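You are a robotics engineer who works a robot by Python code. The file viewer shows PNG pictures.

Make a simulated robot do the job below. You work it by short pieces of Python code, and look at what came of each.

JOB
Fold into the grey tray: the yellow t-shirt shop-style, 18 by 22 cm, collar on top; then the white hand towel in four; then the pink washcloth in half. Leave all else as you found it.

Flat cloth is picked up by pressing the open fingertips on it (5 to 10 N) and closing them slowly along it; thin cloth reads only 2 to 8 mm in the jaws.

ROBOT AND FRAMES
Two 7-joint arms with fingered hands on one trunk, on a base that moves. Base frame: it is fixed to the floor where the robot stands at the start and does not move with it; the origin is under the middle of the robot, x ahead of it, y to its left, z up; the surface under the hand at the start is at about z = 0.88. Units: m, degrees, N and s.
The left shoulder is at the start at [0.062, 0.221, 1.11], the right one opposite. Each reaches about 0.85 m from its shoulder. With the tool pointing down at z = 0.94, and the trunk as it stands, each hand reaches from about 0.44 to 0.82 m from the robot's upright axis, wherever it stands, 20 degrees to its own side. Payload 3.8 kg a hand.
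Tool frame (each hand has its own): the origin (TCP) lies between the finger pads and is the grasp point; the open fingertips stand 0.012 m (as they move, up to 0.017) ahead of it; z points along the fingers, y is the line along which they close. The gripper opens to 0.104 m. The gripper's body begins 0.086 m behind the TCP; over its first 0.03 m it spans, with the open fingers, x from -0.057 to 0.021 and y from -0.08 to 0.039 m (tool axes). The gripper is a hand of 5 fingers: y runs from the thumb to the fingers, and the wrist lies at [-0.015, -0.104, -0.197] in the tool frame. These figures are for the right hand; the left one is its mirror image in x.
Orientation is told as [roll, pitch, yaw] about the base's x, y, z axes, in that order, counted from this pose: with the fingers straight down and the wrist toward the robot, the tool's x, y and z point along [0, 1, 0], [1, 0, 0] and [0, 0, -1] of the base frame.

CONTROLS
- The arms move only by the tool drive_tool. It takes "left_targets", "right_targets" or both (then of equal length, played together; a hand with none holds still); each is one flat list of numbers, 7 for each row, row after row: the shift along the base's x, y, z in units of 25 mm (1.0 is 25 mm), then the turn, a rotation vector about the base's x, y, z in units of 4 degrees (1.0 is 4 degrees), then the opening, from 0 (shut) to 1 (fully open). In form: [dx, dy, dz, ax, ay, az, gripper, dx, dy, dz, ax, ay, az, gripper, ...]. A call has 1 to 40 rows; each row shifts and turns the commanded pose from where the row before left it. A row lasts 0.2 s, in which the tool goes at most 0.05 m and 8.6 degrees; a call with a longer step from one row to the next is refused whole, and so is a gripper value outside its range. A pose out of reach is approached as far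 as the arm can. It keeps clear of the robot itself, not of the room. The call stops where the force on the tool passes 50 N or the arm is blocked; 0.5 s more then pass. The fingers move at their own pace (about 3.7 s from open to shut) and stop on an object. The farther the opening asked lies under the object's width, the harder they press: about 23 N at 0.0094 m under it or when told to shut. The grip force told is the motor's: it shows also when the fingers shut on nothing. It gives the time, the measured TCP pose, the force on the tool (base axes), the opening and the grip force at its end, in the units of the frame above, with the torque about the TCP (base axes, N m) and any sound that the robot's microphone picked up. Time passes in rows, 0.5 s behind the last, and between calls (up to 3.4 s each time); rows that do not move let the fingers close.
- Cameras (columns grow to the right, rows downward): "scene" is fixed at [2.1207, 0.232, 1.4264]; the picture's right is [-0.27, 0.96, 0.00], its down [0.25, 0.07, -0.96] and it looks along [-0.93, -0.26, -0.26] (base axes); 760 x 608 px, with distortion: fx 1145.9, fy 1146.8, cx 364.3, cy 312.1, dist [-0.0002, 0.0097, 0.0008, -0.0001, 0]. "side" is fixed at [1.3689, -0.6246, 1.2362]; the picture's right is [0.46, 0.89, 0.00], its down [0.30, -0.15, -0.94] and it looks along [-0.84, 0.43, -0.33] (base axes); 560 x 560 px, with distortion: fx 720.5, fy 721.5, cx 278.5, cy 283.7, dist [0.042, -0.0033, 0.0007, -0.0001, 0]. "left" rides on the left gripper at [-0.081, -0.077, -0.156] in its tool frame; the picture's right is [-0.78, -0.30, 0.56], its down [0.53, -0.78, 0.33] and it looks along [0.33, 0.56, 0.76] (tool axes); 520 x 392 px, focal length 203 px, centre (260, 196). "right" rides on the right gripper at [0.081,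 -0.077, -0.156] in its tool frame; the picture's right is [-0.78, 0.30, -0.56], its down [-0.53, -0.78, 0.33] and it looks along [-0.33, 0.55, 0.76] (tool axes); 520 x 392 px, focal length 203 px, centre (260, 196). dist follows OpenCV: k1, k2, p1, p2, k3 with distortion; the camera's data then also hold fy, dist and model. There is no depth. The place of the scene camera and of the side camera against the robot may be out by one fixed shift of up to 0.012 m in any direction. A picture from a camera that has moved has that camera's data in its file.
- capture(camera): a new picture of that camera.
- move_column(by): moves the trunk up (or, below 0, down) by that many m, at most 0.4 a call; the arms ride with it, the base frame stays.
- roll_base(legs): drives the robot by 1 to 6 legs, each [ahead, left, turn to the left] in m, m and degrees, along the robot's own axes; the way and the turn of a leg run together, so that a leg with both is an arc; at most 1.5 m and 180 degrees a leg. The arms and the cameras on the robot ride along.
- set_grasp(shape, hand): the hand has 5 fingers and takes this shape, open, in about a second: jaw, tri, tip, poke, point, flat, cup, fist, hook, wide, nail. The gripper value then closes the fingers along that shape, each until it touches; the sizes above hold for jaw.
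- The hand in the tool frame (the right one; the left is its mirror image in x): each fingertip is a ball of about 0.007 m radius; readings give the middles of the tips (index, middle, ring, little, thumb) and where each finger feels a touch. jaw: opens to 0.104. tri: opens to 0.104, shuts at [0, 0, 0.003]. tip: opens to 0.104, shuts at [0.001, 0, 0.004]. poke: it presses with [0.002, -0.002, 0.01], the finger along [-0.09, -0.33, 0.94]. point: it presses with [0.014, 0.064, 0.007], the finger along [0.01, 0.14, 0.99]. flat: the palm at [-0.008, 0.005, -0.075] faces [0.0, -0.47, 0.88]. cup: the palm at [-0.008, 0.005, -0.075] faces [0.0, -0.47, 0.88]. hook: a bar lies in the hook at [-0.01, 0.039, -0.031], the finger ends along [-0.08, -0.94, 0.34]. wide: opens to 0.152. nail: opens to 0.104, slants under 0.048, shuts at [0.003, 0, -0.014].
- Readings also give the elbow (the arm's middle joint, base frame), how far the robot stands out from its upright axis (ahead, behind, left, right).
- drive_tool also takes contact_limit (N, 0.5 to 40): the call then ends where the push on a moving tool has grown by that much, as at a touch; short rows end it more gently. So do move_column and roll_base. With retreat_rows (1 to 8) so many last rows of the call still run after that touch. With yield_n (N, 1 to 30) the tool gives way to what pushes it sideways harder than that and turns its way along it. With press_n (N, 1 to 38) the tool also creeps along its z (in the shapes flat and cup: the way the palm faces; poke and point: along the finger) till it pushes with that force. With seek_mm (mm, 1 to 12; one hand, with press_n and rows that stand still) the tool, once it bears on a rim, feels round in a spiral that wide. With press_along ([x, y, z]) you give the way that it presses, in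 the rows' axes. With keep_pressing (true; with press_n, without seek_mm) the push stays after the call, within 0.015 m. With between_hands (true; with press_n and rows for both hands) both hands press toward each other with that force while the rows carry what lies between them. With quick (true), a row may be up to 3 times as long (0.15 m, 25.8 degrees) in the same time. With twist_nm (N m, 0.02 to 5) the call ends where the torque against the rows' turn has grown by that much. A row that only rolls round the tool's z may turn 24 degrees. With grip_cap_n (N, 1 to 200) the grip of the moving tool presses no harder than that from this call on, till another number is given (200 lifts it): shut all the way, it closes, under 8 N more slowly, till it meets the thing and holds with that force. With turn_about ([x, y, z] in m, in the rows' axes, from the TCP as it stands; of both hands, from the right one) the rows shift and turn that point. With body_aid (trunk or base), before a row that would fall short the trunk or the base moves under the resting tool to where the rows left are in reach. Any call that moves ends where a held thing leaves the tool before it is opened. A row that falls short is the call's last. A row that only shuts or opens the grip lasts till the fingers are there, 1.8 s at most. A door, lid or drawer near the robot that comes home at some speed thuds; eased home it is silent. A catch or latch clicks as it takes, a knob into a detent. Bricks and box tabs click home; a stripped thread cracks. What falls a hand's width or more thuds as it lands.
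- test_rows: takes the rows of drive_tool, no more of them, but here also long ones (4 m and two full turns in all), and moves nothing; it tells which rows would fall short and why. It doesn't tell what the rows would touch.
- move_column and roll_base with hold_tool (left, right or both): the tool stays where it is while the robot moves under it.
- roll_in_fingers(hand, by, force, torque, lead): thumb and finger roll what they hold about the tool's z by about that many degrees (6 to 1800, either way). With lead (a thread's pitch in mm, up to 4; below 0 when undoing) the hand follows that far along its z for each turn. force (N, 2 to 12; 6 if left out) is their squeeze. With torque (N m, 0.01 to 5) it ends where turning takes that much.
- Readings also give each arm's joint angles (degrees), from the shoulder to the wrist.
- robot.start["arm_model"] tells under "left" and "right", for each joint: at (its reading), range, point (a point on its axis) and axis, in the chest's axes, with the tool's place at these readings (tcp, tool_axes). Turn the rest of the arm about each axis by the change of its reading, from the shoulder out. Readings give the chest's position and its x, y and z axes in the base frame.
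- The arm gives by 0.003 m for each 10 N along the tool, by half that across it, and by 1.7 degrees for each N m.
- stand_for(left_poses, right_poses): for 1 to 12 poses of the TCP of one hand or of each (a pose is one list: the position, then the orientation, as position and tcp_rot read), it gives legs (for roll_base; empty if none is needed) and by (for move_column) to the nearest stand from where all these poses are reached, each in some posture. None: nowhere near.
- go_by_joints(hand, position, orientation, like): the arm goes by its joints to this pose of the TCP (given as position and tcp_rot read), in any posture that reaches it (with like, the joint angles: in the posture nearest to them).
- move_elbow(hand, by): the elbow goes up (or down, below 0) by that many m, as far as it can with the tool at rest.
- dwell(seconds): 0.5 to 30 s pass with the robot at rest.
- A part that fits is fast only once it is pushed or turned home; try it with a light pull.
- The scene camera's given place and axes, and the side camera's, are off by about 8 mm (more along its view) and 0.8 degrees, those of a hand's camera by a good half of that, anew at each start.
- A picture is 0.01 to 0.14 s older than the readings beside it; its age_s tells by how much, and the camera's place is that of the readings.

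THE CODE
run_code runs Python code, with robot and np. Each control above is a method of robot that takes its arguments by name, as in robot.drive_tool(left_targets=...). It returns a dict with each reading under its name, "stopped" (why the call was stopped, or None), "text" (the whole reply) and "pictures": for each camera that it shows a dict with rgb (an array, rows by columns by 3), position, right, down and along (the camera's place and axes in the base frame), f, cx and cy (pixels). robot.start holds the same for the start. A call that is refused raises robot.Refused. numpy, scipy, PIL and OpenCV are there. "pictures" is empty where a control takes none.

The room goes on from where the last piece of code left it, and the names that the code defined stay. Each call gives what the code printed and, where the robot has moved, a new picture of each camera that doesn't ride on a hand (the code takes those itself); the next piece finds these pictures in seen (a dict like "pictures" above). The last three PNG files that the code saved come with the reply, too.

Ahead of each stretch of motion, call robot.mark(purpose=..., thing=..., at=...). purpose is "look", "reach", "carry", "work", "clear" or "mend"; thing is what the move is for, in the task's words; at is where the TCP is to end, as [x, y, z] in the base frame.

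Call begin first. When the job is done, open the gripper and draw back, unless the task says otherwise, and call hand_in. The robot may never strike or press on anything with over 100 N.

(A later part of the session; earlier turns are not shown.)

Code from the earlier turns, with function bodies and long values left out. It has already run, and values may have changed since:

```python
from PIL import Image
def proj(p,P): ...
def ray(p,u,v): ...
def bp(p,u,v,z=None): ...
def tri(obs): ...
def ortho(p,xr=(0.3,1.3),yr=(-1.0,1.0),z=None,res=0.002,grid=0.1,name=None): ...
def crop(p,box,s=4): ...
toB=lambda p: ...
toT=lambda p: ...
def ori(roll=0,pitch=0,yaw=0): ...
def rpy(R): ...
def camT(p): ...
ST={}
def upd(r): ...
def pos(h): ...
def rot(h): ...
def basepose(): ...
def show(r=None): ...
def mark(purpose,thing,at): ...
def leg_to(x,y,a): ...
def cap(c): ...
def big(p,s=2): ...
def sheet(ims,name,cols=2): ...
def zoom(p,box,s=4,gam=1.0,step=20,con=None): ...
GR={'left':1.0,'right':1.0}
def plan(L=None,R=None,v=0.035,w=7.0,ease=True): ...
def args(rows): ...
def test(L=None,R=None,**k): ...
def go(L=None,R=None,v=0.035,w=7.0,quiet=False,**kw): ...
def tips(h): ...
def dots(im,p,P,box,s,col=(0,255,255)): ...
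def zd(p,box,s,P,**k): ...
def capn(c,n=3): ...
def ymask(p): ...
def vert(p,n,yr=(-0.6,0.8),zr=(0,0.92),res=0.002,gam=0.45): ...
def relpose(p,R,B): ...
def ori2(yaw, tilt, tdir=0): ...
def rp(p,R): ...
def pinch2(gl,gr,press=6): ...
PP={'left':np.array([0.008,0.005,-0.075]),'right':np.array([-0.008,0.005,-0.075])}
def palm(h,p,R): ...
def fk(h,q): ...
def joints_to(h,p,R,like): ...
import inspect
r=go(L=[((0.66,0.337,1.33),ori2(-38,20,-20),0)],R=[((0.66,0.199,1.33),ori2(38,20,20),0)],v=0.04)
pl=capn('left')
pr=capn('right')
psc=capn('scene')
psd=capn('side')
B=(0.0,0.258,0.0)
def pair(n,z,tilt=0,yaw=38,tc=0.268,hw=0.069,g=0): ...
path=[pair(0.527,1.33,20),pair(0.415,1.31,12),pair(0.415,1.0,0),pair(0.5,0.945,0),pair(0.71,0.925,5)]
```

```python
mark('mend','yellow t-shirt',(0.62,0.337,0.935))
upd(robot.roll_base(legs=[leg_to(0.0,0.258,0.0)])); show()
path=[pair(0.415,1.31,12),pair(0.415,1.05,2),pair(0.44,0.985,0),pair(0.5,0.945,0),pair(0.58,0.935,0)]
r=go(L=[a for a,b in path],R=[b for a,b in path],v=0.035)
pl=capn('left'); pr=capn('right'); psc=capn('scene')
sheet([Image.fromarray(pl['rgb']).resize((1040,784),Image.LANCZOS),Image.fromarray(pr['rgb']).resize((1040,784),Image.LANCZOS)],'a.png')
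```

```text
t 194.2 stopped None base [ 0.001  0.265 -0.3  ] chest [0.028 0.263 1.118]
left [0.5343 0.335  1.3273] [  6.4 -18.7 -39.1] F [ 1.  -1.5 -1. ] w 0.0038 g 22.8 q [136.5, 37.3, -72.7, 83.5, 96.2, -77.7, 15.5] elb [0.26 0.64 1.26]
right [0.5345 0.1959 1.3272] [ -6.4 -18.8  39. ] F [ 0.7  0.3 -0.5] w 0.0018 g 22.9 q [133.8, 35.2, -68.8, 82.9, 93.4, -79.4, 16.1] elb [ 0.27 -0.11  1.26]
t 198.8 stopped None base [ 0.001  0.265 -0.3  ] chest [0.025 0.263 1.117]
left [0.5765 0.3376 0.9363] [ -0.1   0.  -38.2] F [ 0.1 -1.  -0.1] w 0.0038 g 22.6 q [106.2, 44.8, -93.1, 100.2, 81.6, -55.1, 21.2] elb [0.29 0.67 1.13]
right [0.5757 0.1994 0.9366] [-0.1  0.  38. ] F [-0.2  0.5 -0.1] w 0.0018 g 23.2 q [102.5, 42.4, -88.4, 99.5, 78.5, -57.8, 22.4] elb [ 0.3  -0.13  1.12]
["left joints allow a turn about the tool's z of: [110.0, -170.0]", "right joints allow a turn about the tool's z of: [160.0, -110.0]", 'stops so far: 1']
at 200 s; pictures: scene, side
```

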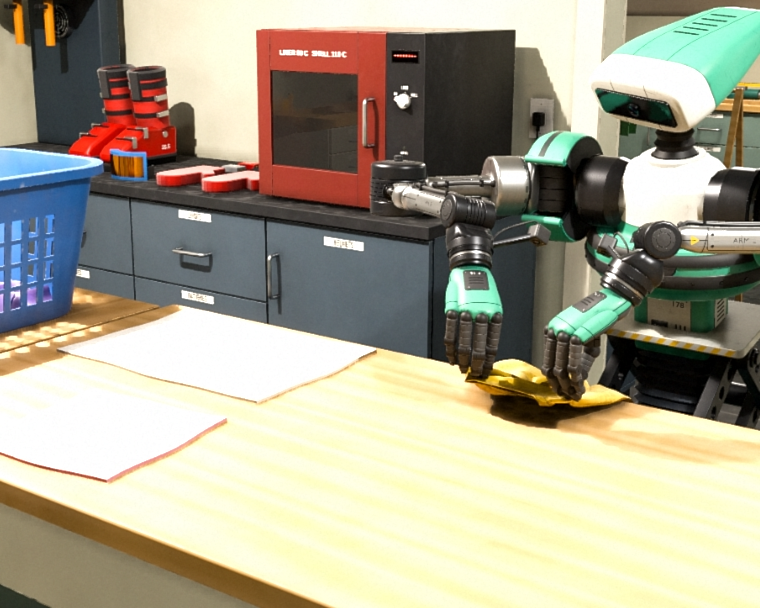

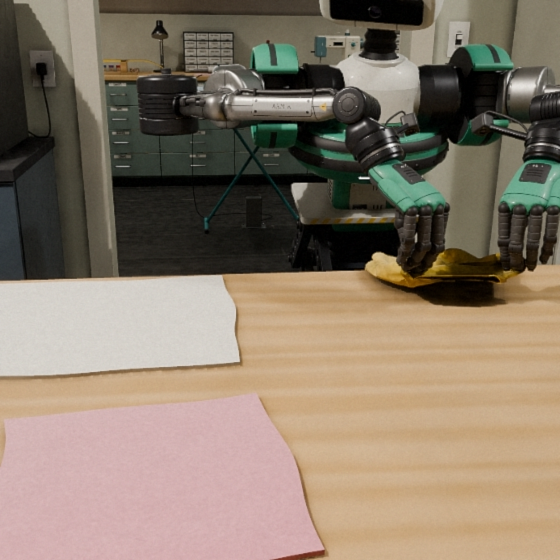

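View /workdir/runs/start0/a.png

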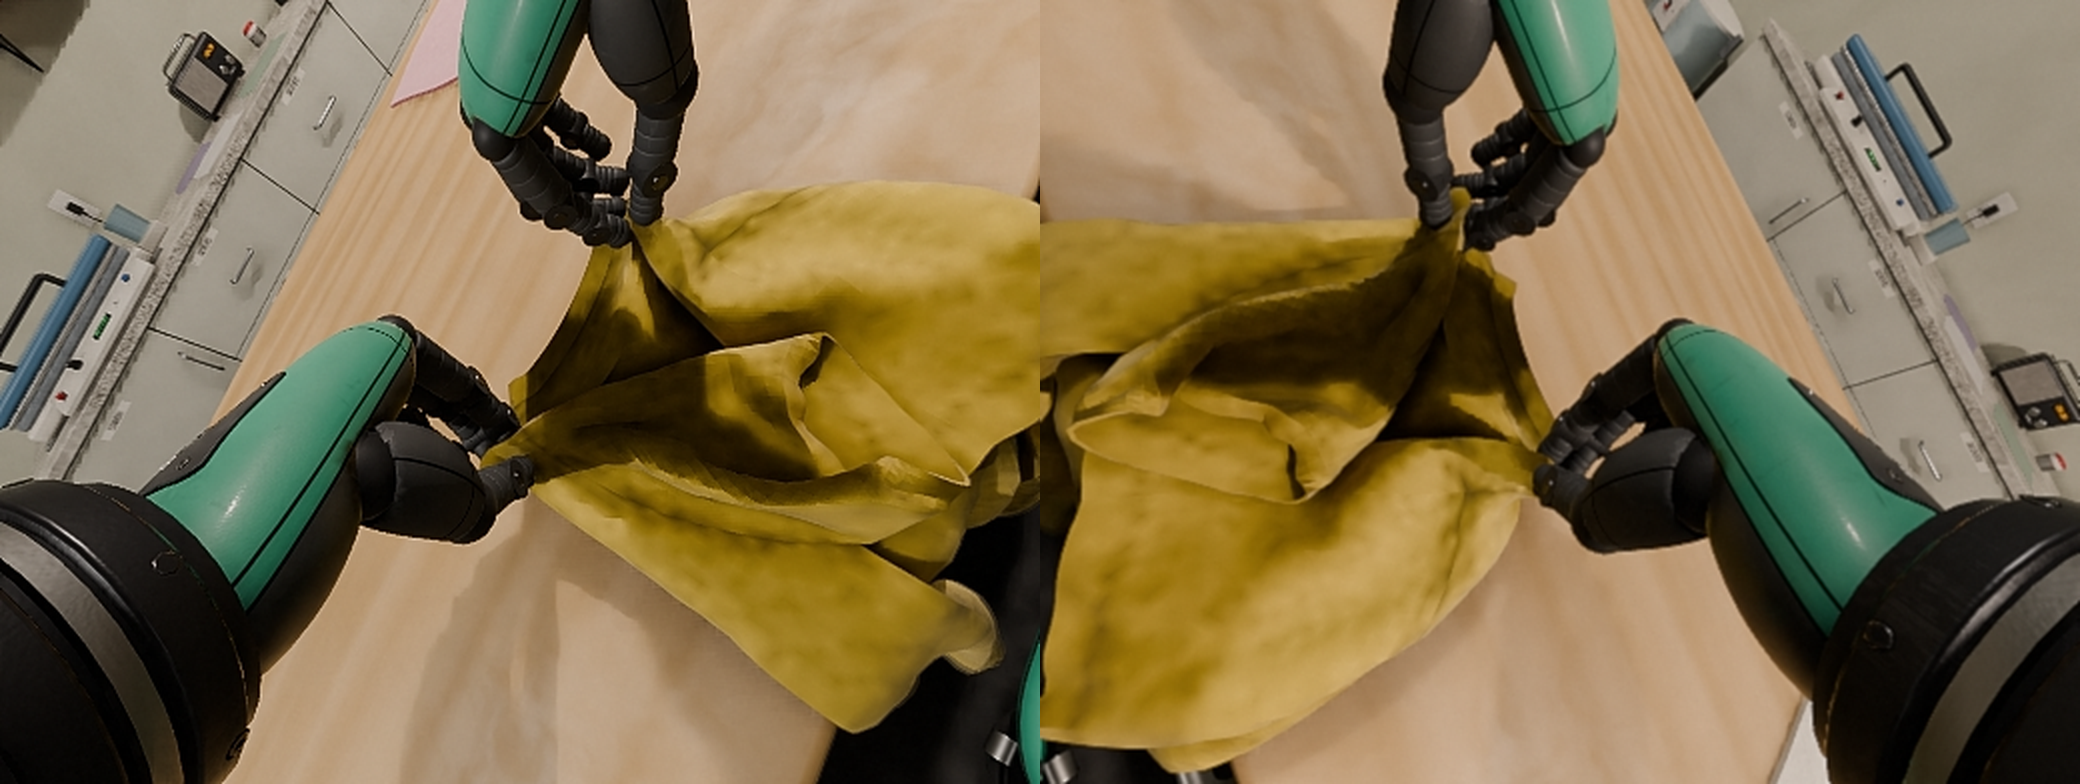

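```python
sheet([ortho(pl,(0.35,0.7),(0.05,0.5),z=0.89,res=0.0006,grid=0.05),ortho(pr,(0.35,0.7),(0.05,0.5),z=0.89,res=0.0006,grid=0.05),zoom(psc,(440,320,660,440),4)],'c.png')
for u,v in [(629,399),(468,378)]: print(bp(psc,u,v,0.885))
print(bp(seen and camT(seen['side']),366,268,0.895))
```

```text
[0.4291 0.3594 0.885 ]
[0.4833 0.1254 0.885 ]
[0.4843 0.1515 0.895 ]
at 200 s; pictures: c.png
```

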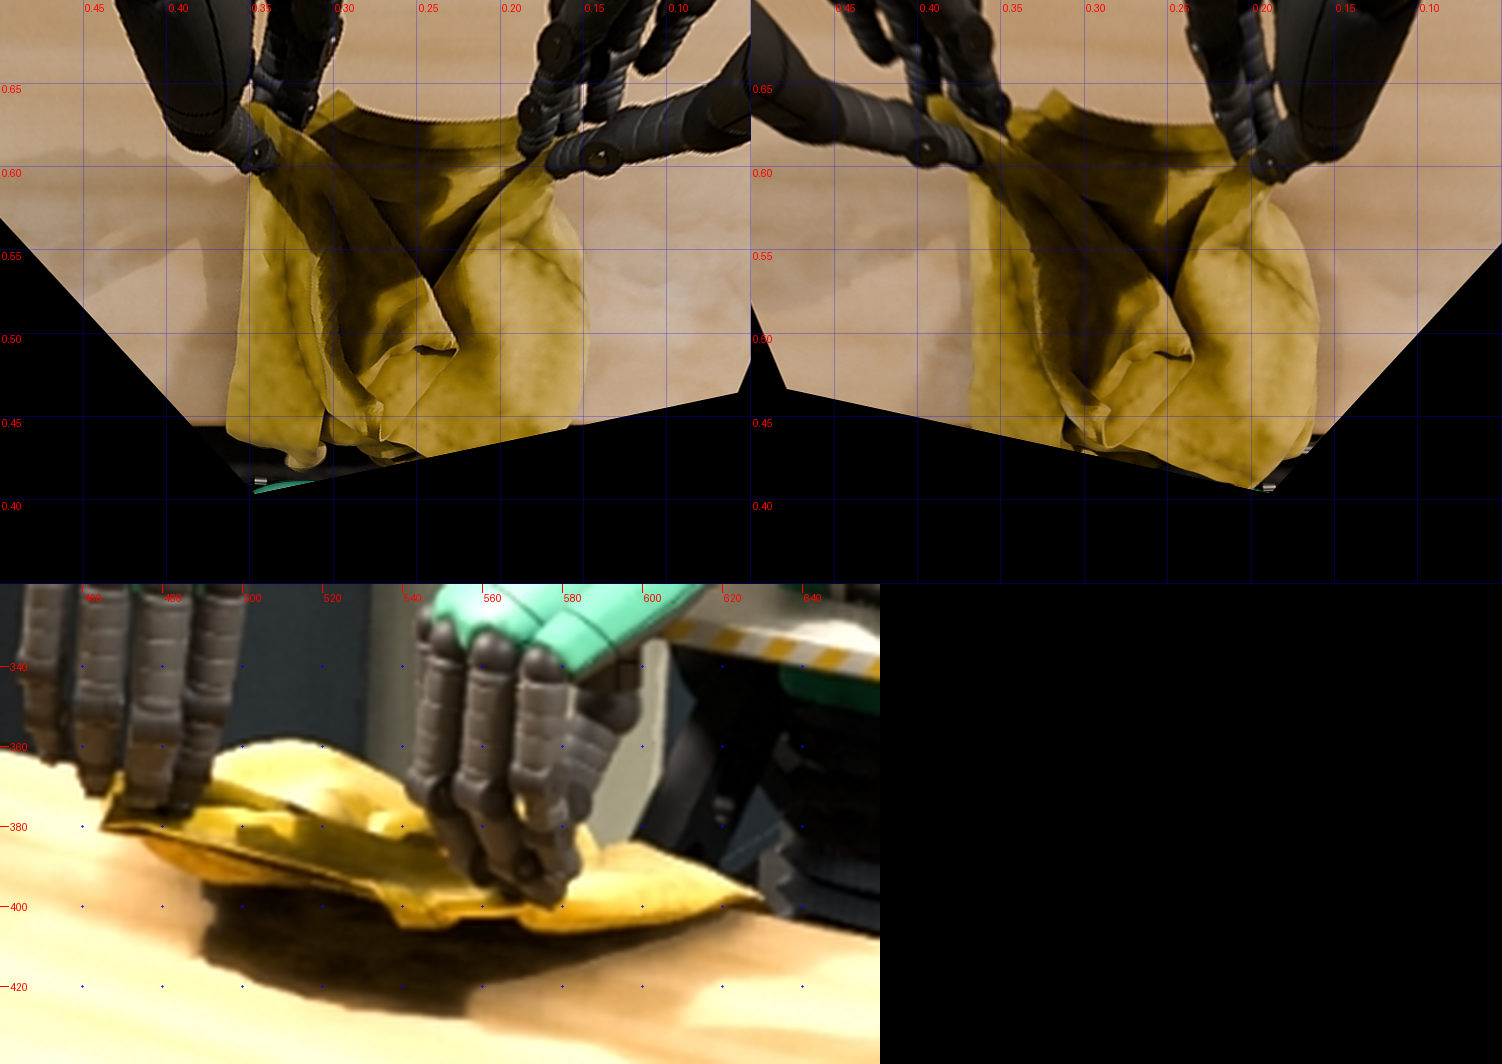

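```python
mark('mend','yellow t-shirt',(0.90,0.337,0.915))
path=[pair(0.72,0.918,4)]
r=go(L=[a for a,b in path],R=[b for a,b in path],v=0.03,quiet=True)
pl=capn('left'); pr=capn('right'); psc=capn('scene')
c1=[ortho(pl,(0.4,0.85),(0.05,0.5),z=0.89,res=0.0007,grid=0.05),ortho(pr,(0.4,0.85),(0.05,0.5),z=0.89,res=0.0007,grid=0.05),zoom(psc,(400,330,660,460),2.5)]
upd(robot.roll_base(legs=[leg_to(0.18,0.262,0.0)])); show()
pl=capn('left'); pr=capn('right'); psc=capn('scene')
c2=[ortho(pl,(0.55,1.0),(0.05,0.5),z=0.89,res=0.0007,grid=0.05),ortho(pr,(0.55,1.0),(0.05,0.5),z=0.89,res=0.0007,grid=0.05),zoom(psc,(340,340,660,520),2)]
sheet(c1+c2,'c.png',cols=3)
```

```text
["left joints allow a turn about the tool's z of: [30.0, -90.0]", "right joints allow a turn about the tool's z of: [90.0, -30.0]", 'stops so far: 1']
t 204.7 stopped None base [0.181 0.26  0.2  ] chest [0.203 0.261 1.118]
left [0.8997 0.3394 0.9185] [  1.3  -3.9 -37.3] F [ 0.1 -1.1  0.3] w 0.0038 g 23.4 q [99.3, 23.8, -88.3, 56.9, 90.8, -49.6, -5.5] elb [0.52 0.57 1.11]
right [0.9003 0.2014 0.919 ] [-1.2 -4.1 38.6] F [-0.   0.3  0.2] w 0.0018 g 22.9 q [97.8, 21.4, -85.1, 55.3, 88.5, -50.8, -6.1] elb [ 0.53 -0.04  1.1 ]
at 205 s; pictures: scene, side, c.png
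```

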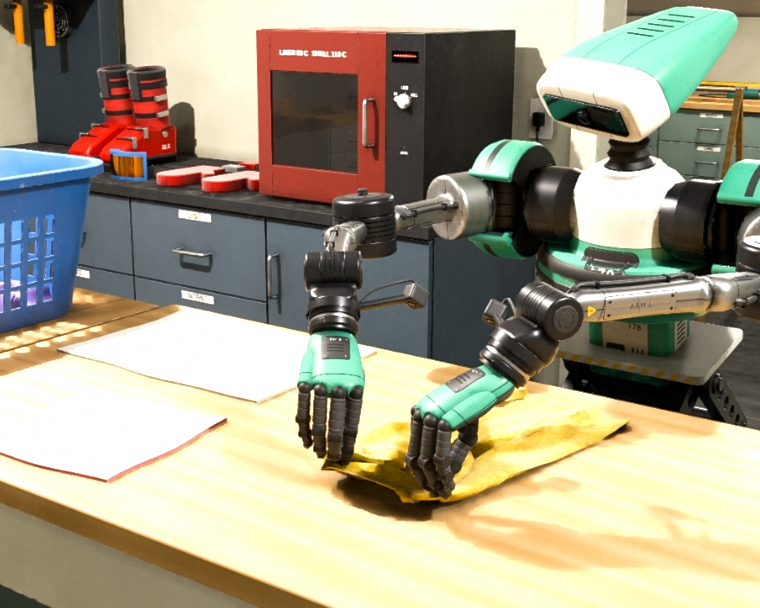

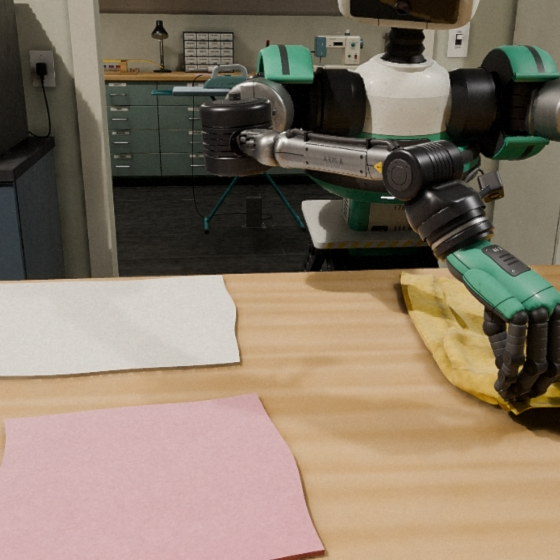

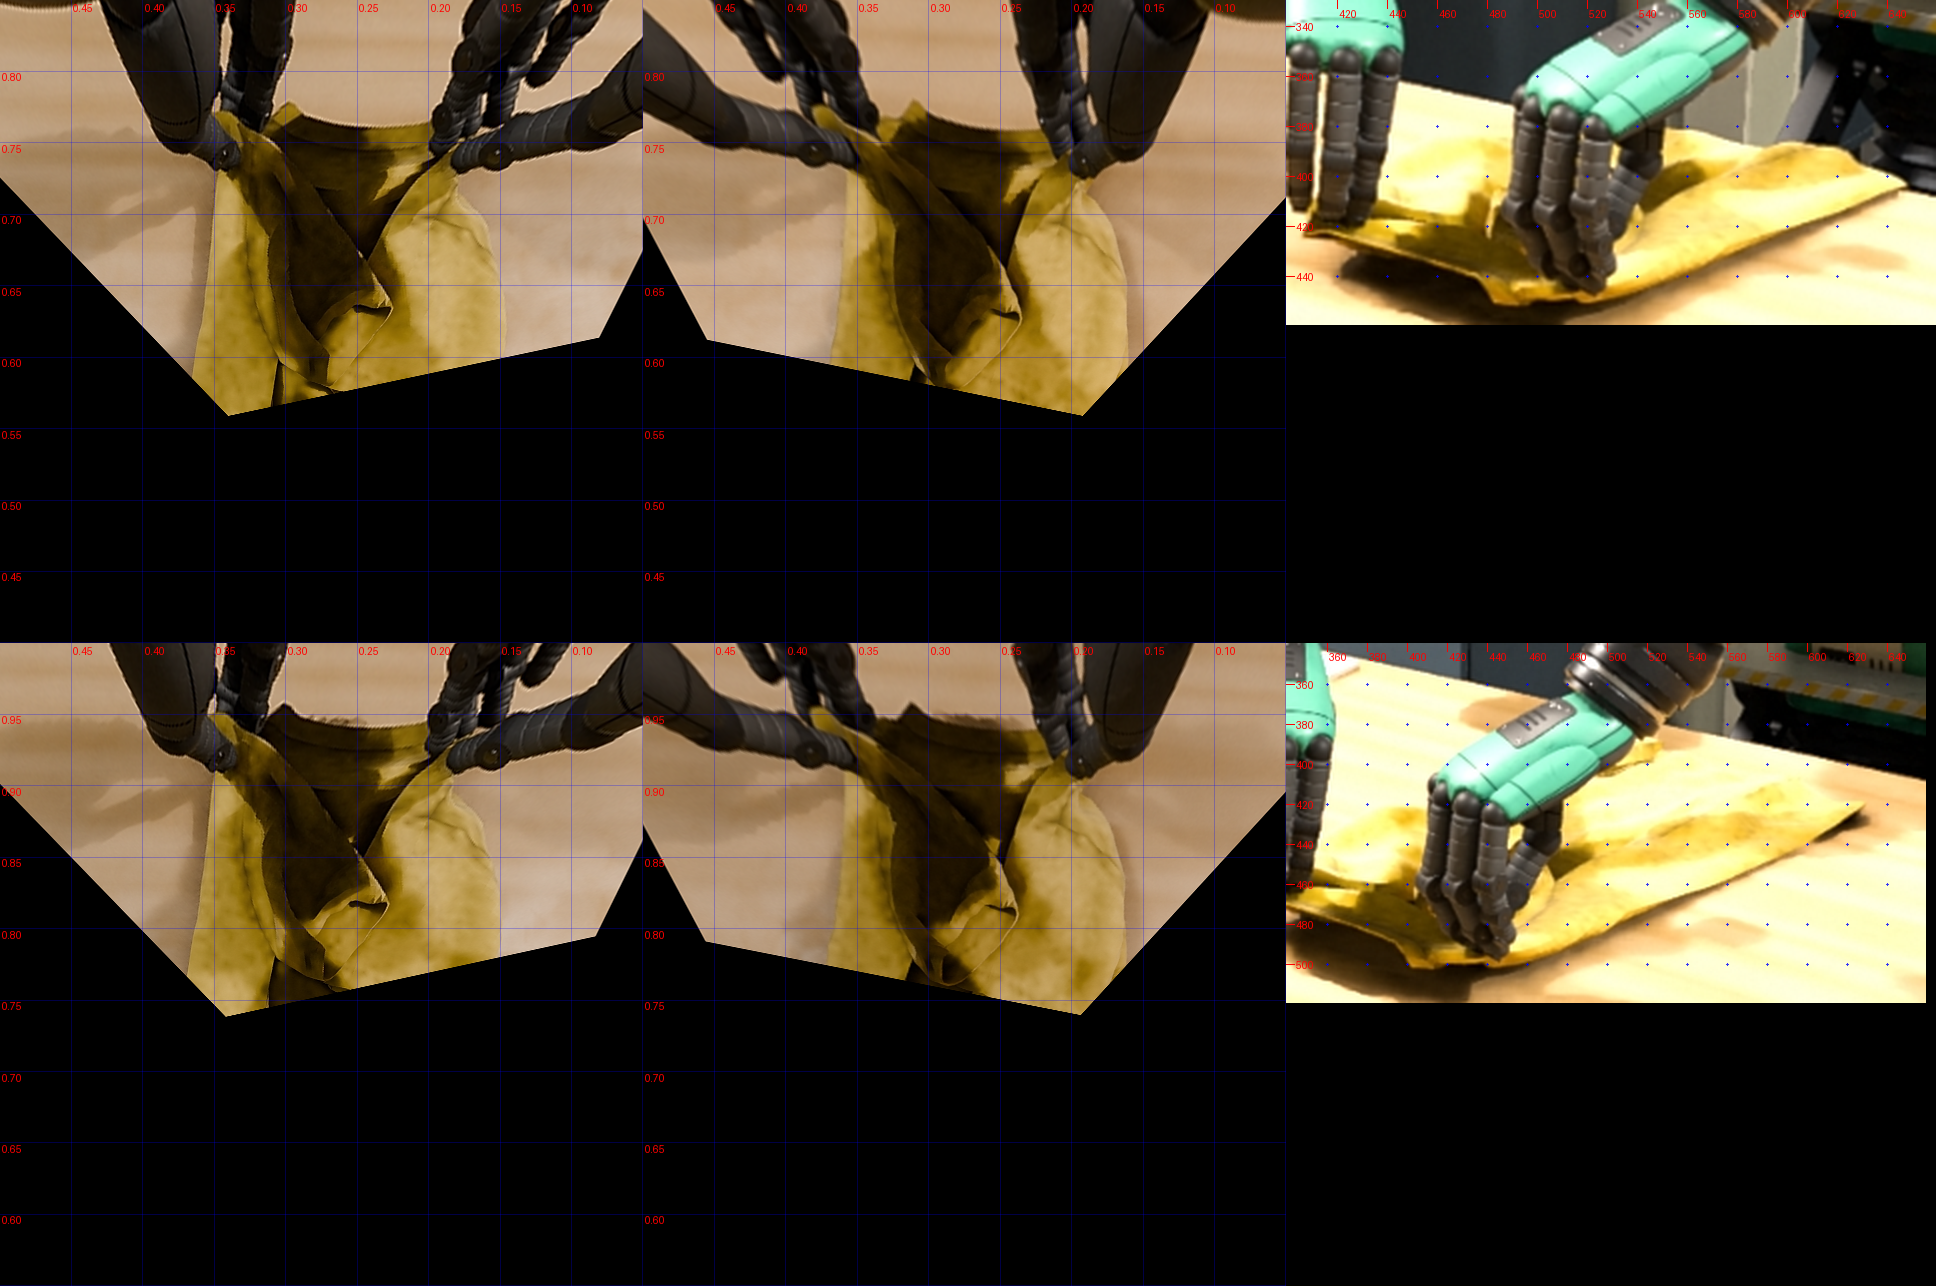

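```python
psd=capn('side')
sheet([ortho(psc,(0.4,1.0),(0.05,0.5),z=0.885,res=0.0008,grid=0.05),ortho(psd,(0.4,1.0),(0.05,0.5),z=0.885,res=0.0008,grid=0.05),zoom(psc,(440,370,660,510),4,gam=2.5),zoom(psd,(380,250,560,430),4)],'c.png',cols=2)
```

```text
at 205 s; pictures: c.png
```

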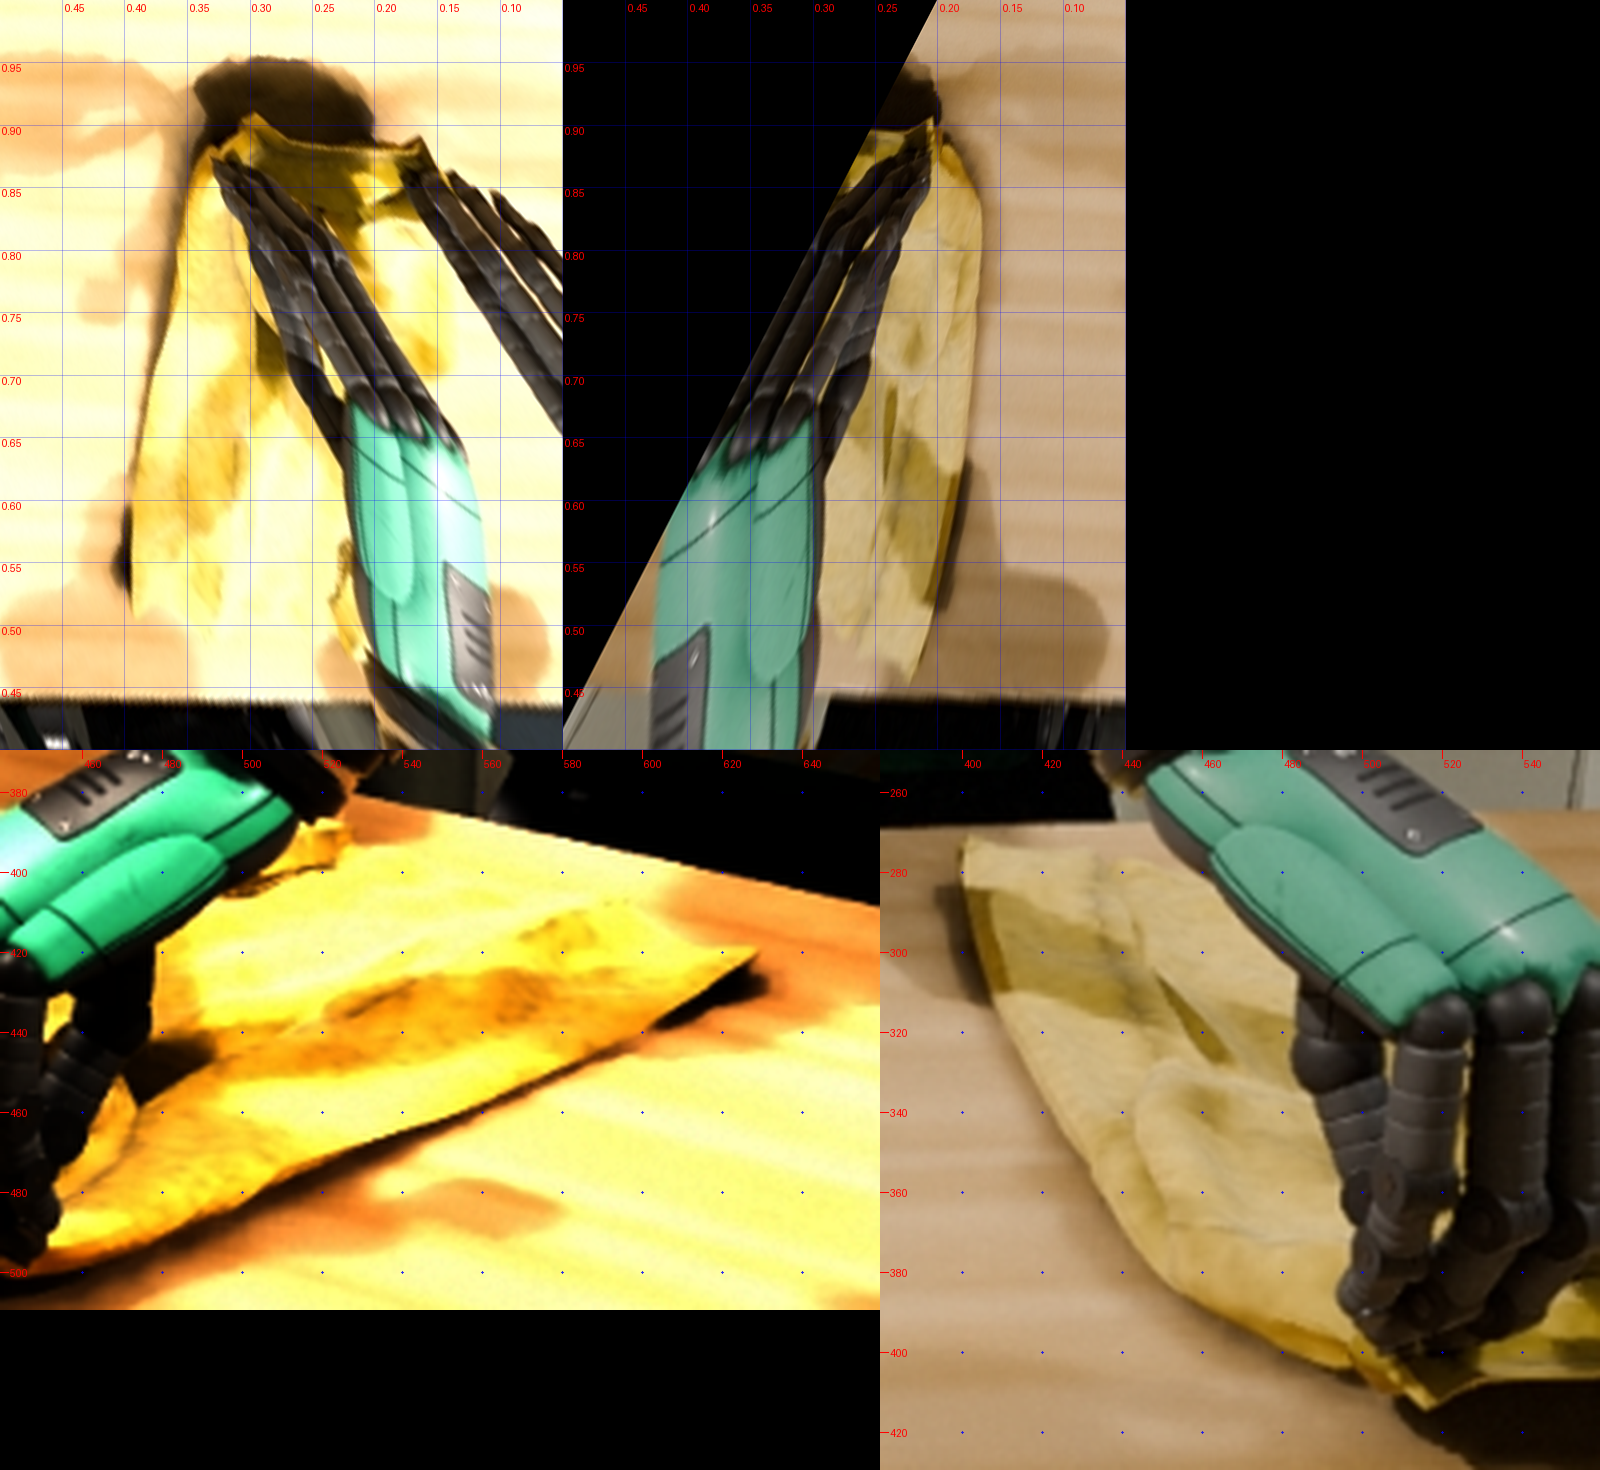

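```python
pL,pR=pos('left'),pos('right')
mark('mend','yellow t-shirt',(0.89,0.339,0.98))
r=go(L=[((pL[0],pL[1],0.902),None,0),(None,None,0.38,1),(None,None,0.38,1),((pL[0]-0.005,pL[1],0.98),None,0.38)],
     R=[((pR[0],pR[1],0.903),None,0),(None,None,0,1),(None,None,0,1),(None,None,0)],v=0.025)
pl=capn('left'); pr=capn('right')
sheet([Image.fromarray(pl['rgb']).resize((780,588),Image.LANCZOS),Image.fromarray(pr['rgb']).resize((780,588),Image.LANCZOS)],'c.png')
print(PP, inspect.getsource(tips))
```

```text
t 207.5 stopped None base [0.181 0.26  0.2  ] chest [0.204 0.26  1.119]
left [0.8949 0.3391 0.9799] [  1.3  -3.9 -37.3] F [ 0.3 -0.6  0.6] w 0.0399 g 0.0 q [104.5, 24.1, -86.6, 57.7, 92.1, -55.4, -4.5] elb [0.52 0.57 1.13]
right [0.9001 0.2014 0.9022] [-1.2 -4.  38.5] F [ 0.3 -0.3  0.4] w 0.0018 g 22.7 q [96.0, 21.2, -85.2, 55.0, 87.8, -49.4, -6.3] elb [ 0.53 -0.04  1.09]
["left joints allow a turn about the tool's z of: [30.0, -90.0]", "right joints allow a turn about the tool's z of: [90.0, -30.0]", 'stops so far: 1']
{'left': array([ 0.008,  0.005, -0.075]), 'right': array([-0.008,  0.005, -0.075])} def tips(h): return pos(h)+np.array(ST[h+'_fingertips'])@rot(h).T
at 208 s; pictures: scene, side, c.png
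```

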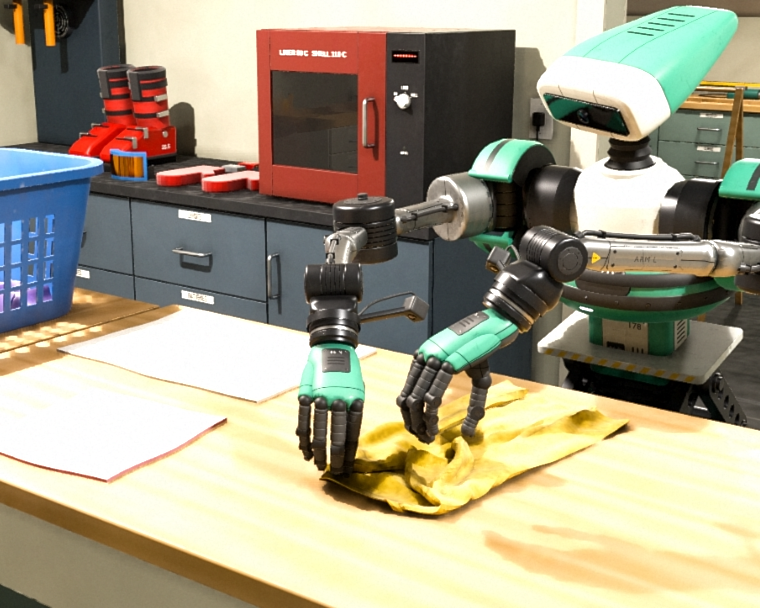

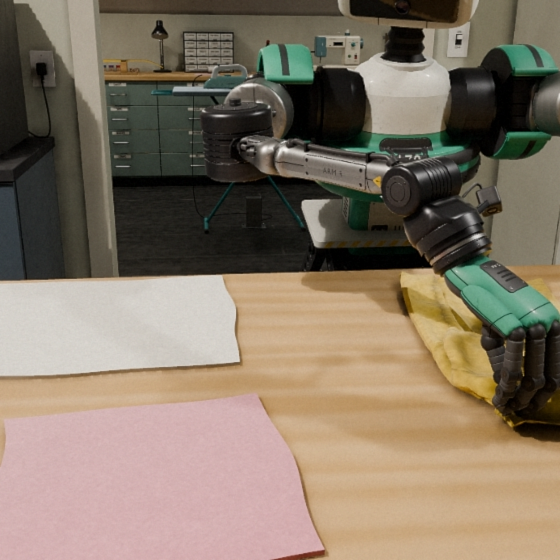

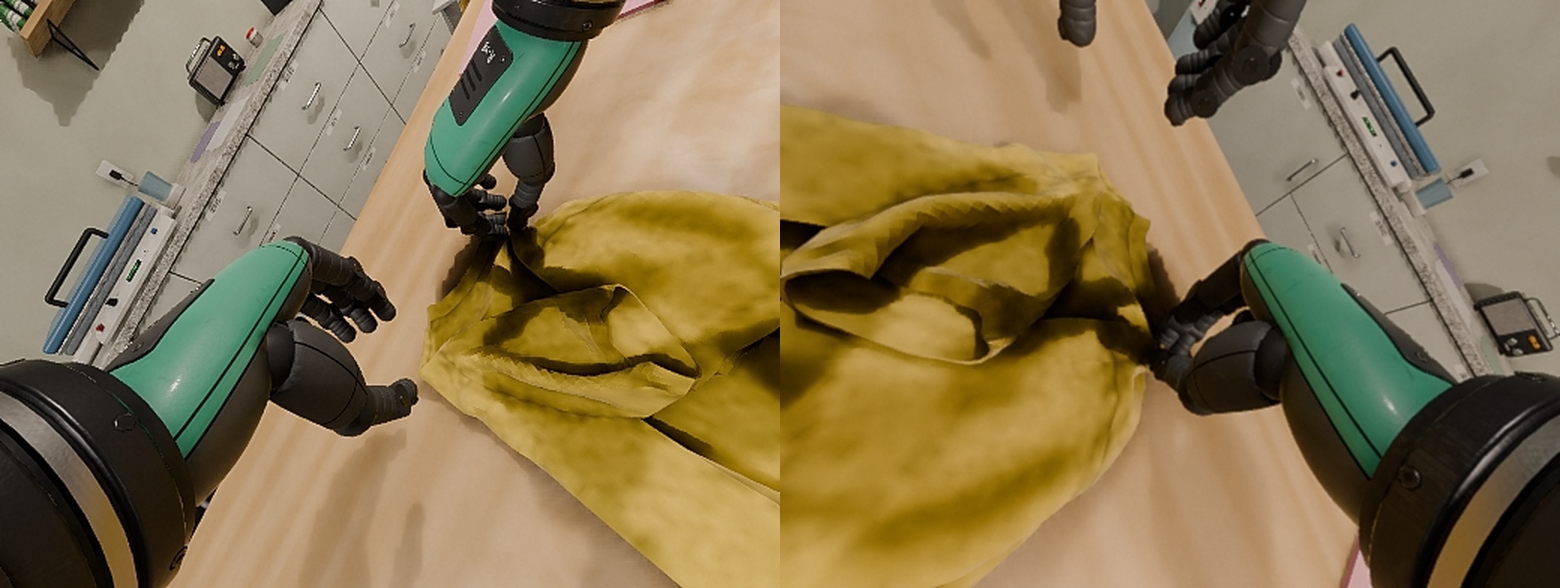

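```python
P1L,P1R=pl,pr
mark('mend','yellow t-shirt',(0.70,0.39,1.03))
r=go(L=[((0.70,0.39,1.03),ori(0,-10,-25),0.38)],v=0.04)
pl=capn('left'); psc=capn('scene'); psd=capn('side')
sheet([ortho(pl,(0.42,1.0),(0.08,0.5),z=0.888,res=0.0007,grid=0.05),ortho(P1L,(0.42,1.0),(0.08,0.5),z=0.888,res=0.0007,grid=0.05),Image.fromarray(pl['rgb']).resize((780,588),Image.LANCZOS),zoom(P1L,(260,100,520,340),3),zoom(P1R,(0,80,260,320),3)],'c.png',cols=3)
```

```text
t 209.1 stopped None base [0.181 0.26  0.2  ] chest [0.203 0.261 1.119]
left [0.6994 0.3903 1.0302] [  0.  -10.4 -25.1] F [0.1 0.  0.2] w 0.0399 g 0.0 q [112.5, 63.0, -86.3, 122.4, 73.4, -61.0, 40.8] elb [0.4  0.73 1.15]
right [0.8996 0.2017 0.9033] [-1.2 -4.  38.5] F [-0.3 -0.1  0.4] w 0.0018 g 22.6 q [96.1, 21.3, -85.2, 55.1, 87.8, -49.4, -6.2] elb [ 0.53 -0.04  1.09]
["left joints allow a turn about the tool's z of: [190.0, -160.0]", 'stops so far: 1']
at 209 s; pictures: scene, side, c.png
```

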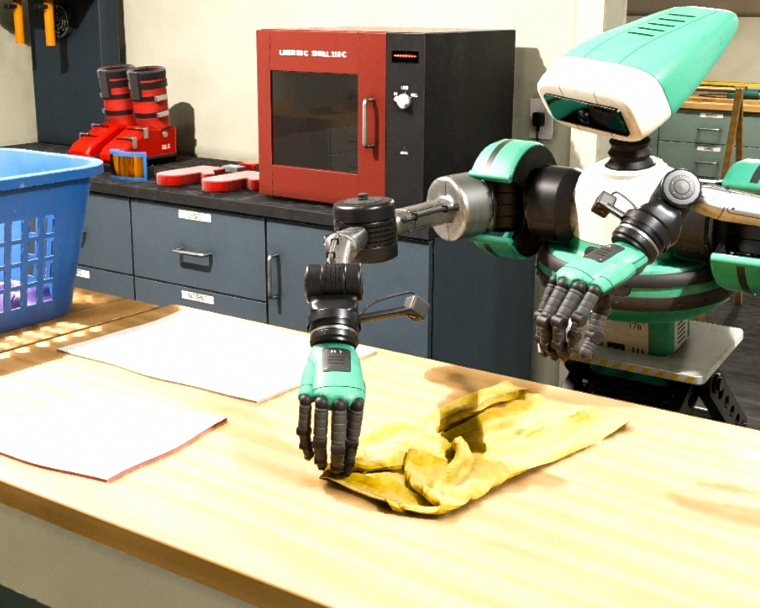

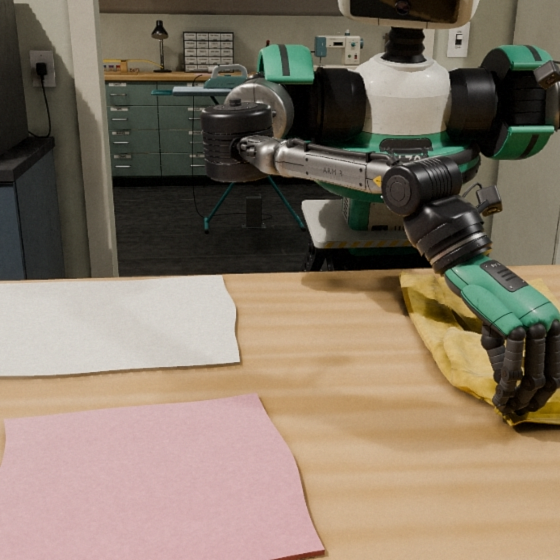

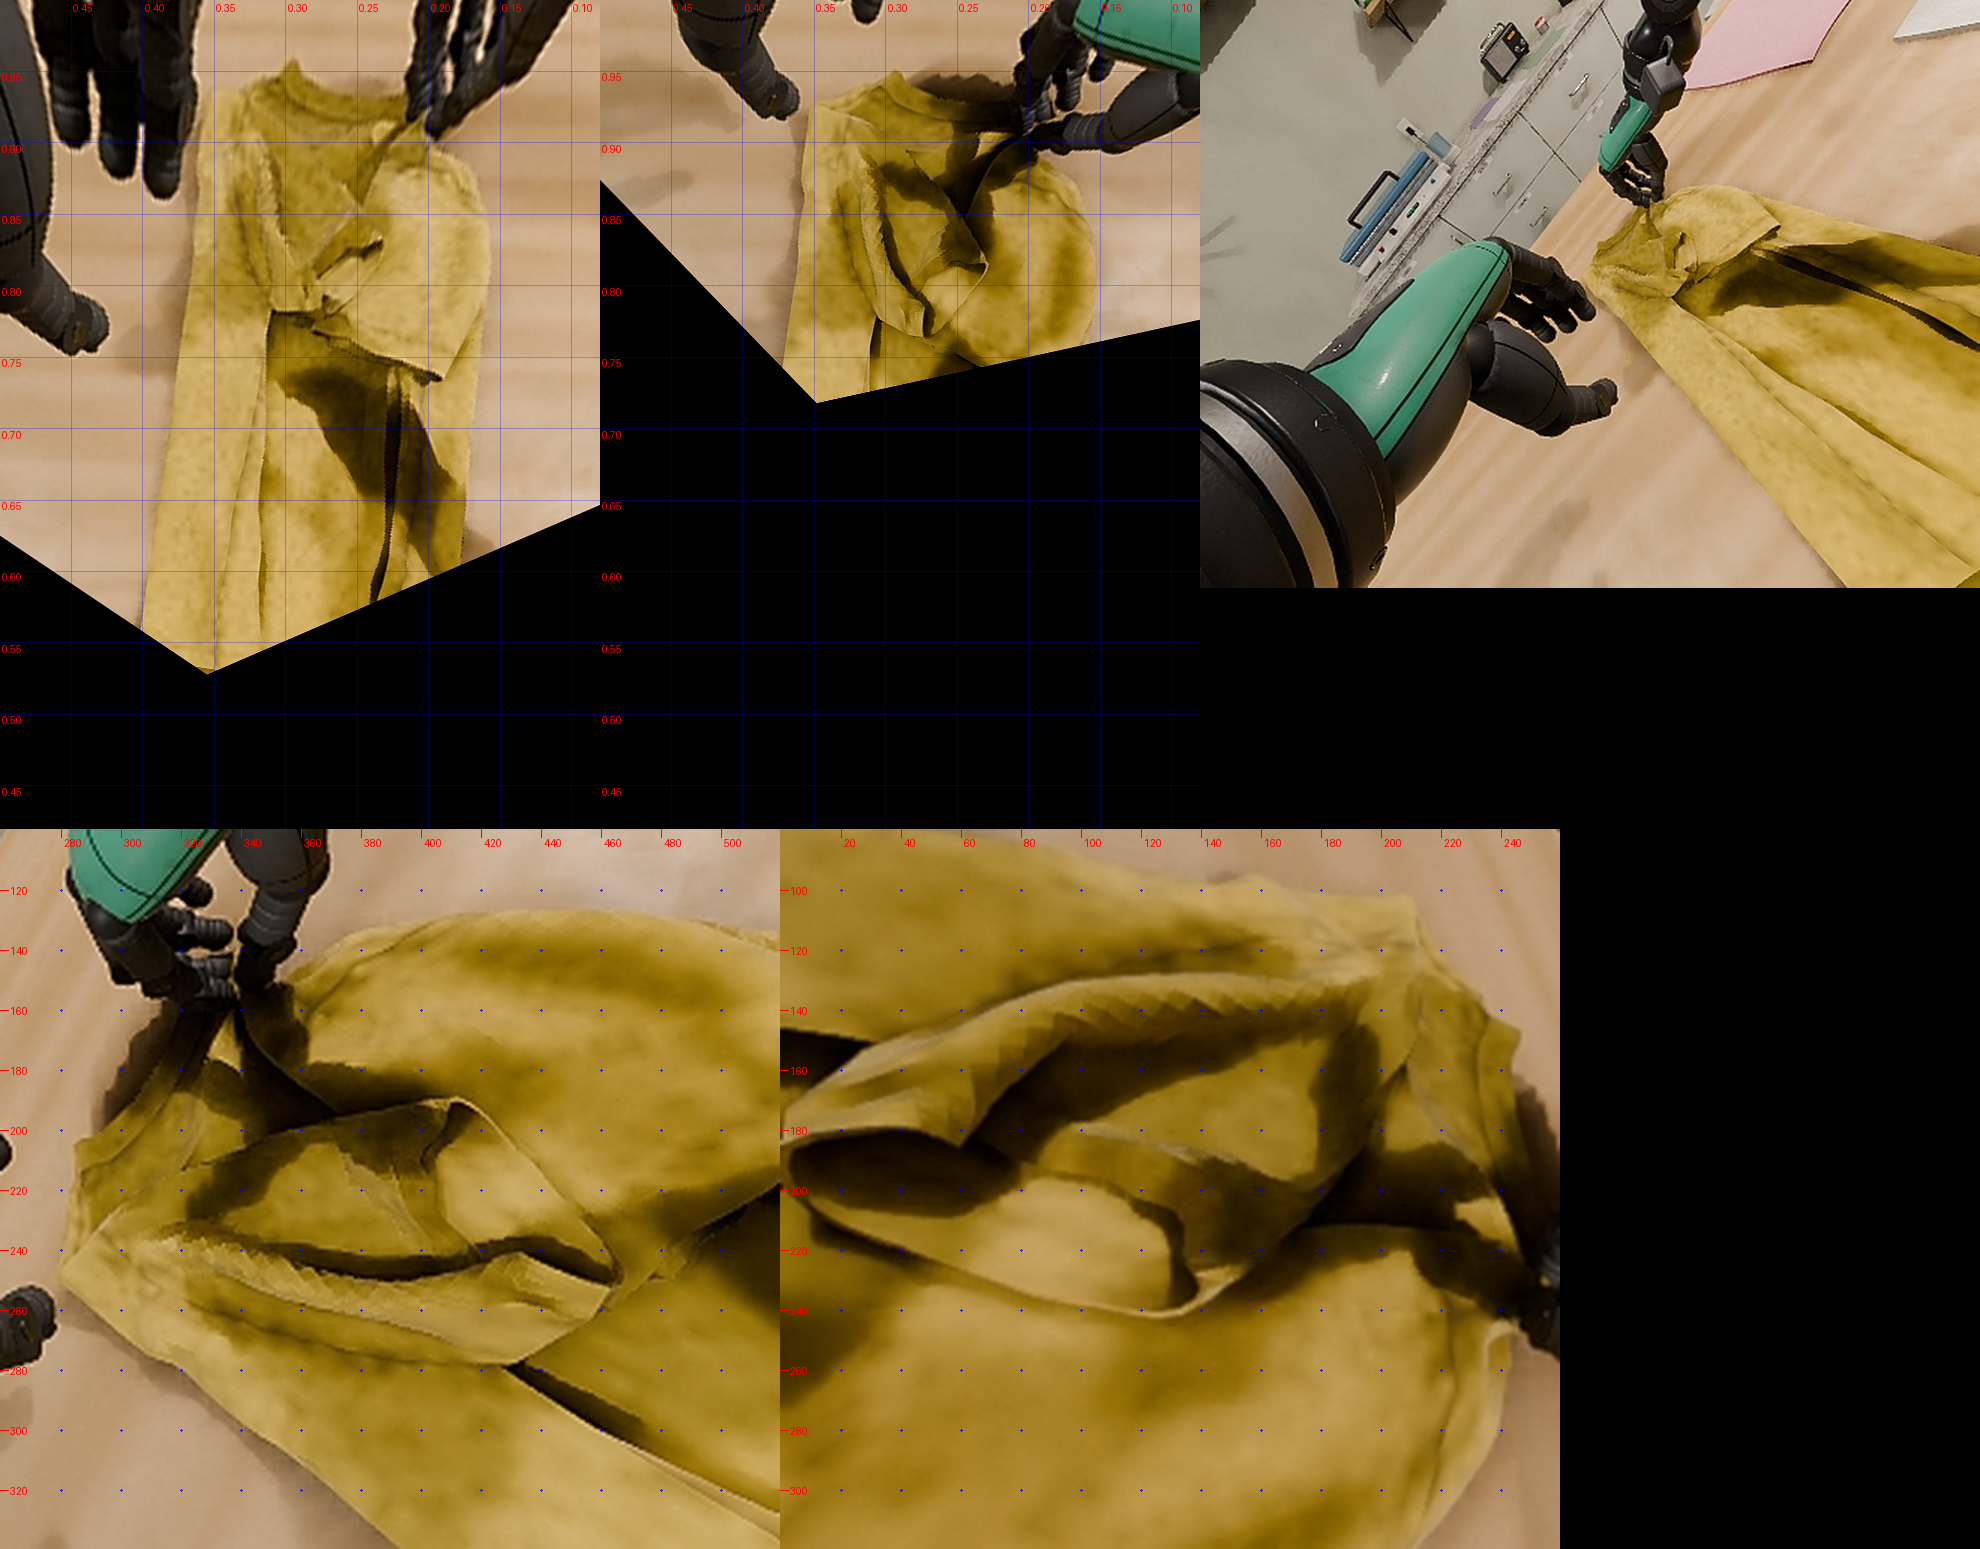

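```python
P2L=pl
upd(robot.set_grasp(shape='flat',hand='left')); GR['left']=1.0
print(np.array(ST['left_fingertips']))
for pitch in(-26,-24,-28):
  for yaw in (-10,):
    Rp=ori(0,pitch,yaw); tcp=palm('left',(0.64,0.395,0.90),Rp)
    print(pitch,yaw,tcp.round(3)); print((tcp+np.array(ST['left_fingertips'])@Rp.T).round(3), 'wrist',(tcp+Rp@np.array([0.015,-0.104,-0.197])).round(3))
Rp=ori(0,-26,-10)
test(L=[(palm('left',(0.64,0.395,0.93),Rp),Rp,1),(palm('left',(0.64,0.395,0.90),Rp),Rp,1),(palm('left',(0.64,0.335,0.90),Rp),Rp,1)])
```

```text
[[-0.0118  0.0917 -0.0208]
 [ 0.01    0.0992 -0.0121]
 [ 0.0316  0.0939 -0.0178]
 [ 0.0534  0.0708 -0.0309]
 [-0.047   0.0525 -0.0454]]
-26 -10 [0.667 0.382 0.83 ]
[[0.737 0.358 0.889]
 [0.751 0.377 0.885]
 [0.747 0.4   0.888]
 [0.725 0.426 0.889]
 [0.685 0.331 0.894]] wrist [0.492 0.428 0.962]
-24 -10 [0.664 0.383 0.829]
[[0.736 0.358 0.886]
 [0.75  0.378 0.881]
 [0.747 0.4   0.884]
 [0.725 0.426 0.886]
 [0.685 0.331 0.892]] wrist [0.494 0.428 0.967]
-28 -10 [0.669 0.382 0.831]
[[0.737 0.358 0.893]
 [0.751 0.377 0.889]
 [0.748 0.4   0.891]
 [0.725 0.426 0.892]
 [0.685 0.331 0.896]] wrist [0.49  0.429 0.957]
8 rows: every row is in reach
left fingertips at the last pose, as now bent (base frame): [[0.795, 0.02, 0.889], [0.814, 0.034, 0.885], [0.818, 0.057, 0.887], [0.807, 0.088, 0.89], [0.737, 0.012, 0.896]]
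at 210 s; pictures: scene, side
```

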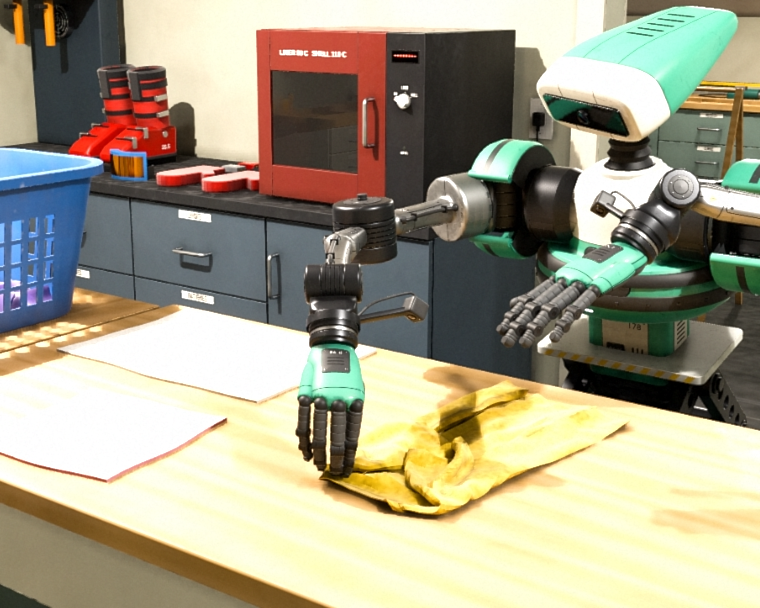

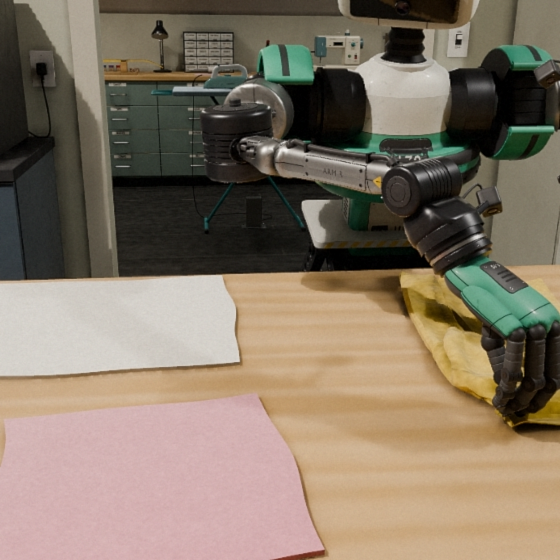

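```python
FT=np.array([[-0.0118,0.0917,-0.0208],[0.01,0.0992,-0.0121],[0.0316,0.0939,-0.0178],[0.0534,0.0708,-0.0309],[-0.047,0.0525,-0.0454]])
def flat_at(h,p,R):
    m=FT[:3].mean(0)*np.array([1 if h=='left' else -1,1,1]); return np.array(p)-R@m
for yaw in(-60,-75,-90):
    Rp=ori(0,-28,yaw); tcp=flat_at('left',(0.69,0.362,0.893),Rp)
    print(yaw,tcp.round(3),(tcp+FT@Rp.T).round(3).tolist(),'wrist',(tcp+Rp@np.array([0.015,-0.104,-0.197])).round(3))
    test(L=[(tcp+[0,0,0.03],Rp,1),(tcp,Rp,1),(tcp+[0,-0.06,0],Rp,1)])
```

```text
-60 [0.643 0.423 0.834] [[0.669, 0.355, 0.895], [0.693, 0.357, 0.891], [0.708, 0.374, 0.893], [0.714, 0.408, 0.894], [0.615, 0.378, 0.898]] wrist [0.564 0.59  0.959]
9 rows: every row is in reach
left fingertips at the last pose, as now bent (base frame): [[0.73, 0.041, 0.895], [0.753, 0.034, 0.891], [0.773, 0.046, 0.893], [0.79, 0.075, 0.895], [0.687, 0.08, 0.9]]
-75 [0.661 0.433 0.834] [[0.668, 0.361, 0.895], [0.692, 0.356, 0.891], [0.711, 0.369, 0.893], [0.725, 0.4, 0.894], [0.622, 0.396, 0.898]] wrist [0.628 0.615 0.959]
11 rows: every row is in reach
left fingertips at the last pose, as now bent (base frame): [[0.731, 0.046, 0.895], [0.751, 0.034, 0.891], [0.774, 0.04, 0.893], [0.798, 0.063, 0.894], [0.7, 0.095, 0.9]]
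-90 [0.68  0.438 0.834] [[0.668, 0.367, 0.895], [0.69, 0.356, 0.891], [0.712, 0.363, 0.893], [0.733, 0.39, 0.894], [0.633, 0.413, 0.898]] wrist [0.695 0.622 0.959]
13 rows: every row is in reach
left fingertips at the last pose, as now bent (base frame): [[0.733, 0.051, 0.895], [0.749, 0.035, 0.891], [0.773, 0.035, 0.894], [0.802, 0.051, 0.895], [0.715, 0.107, 0.9]]
at 210 s; pictures: scene, side
```

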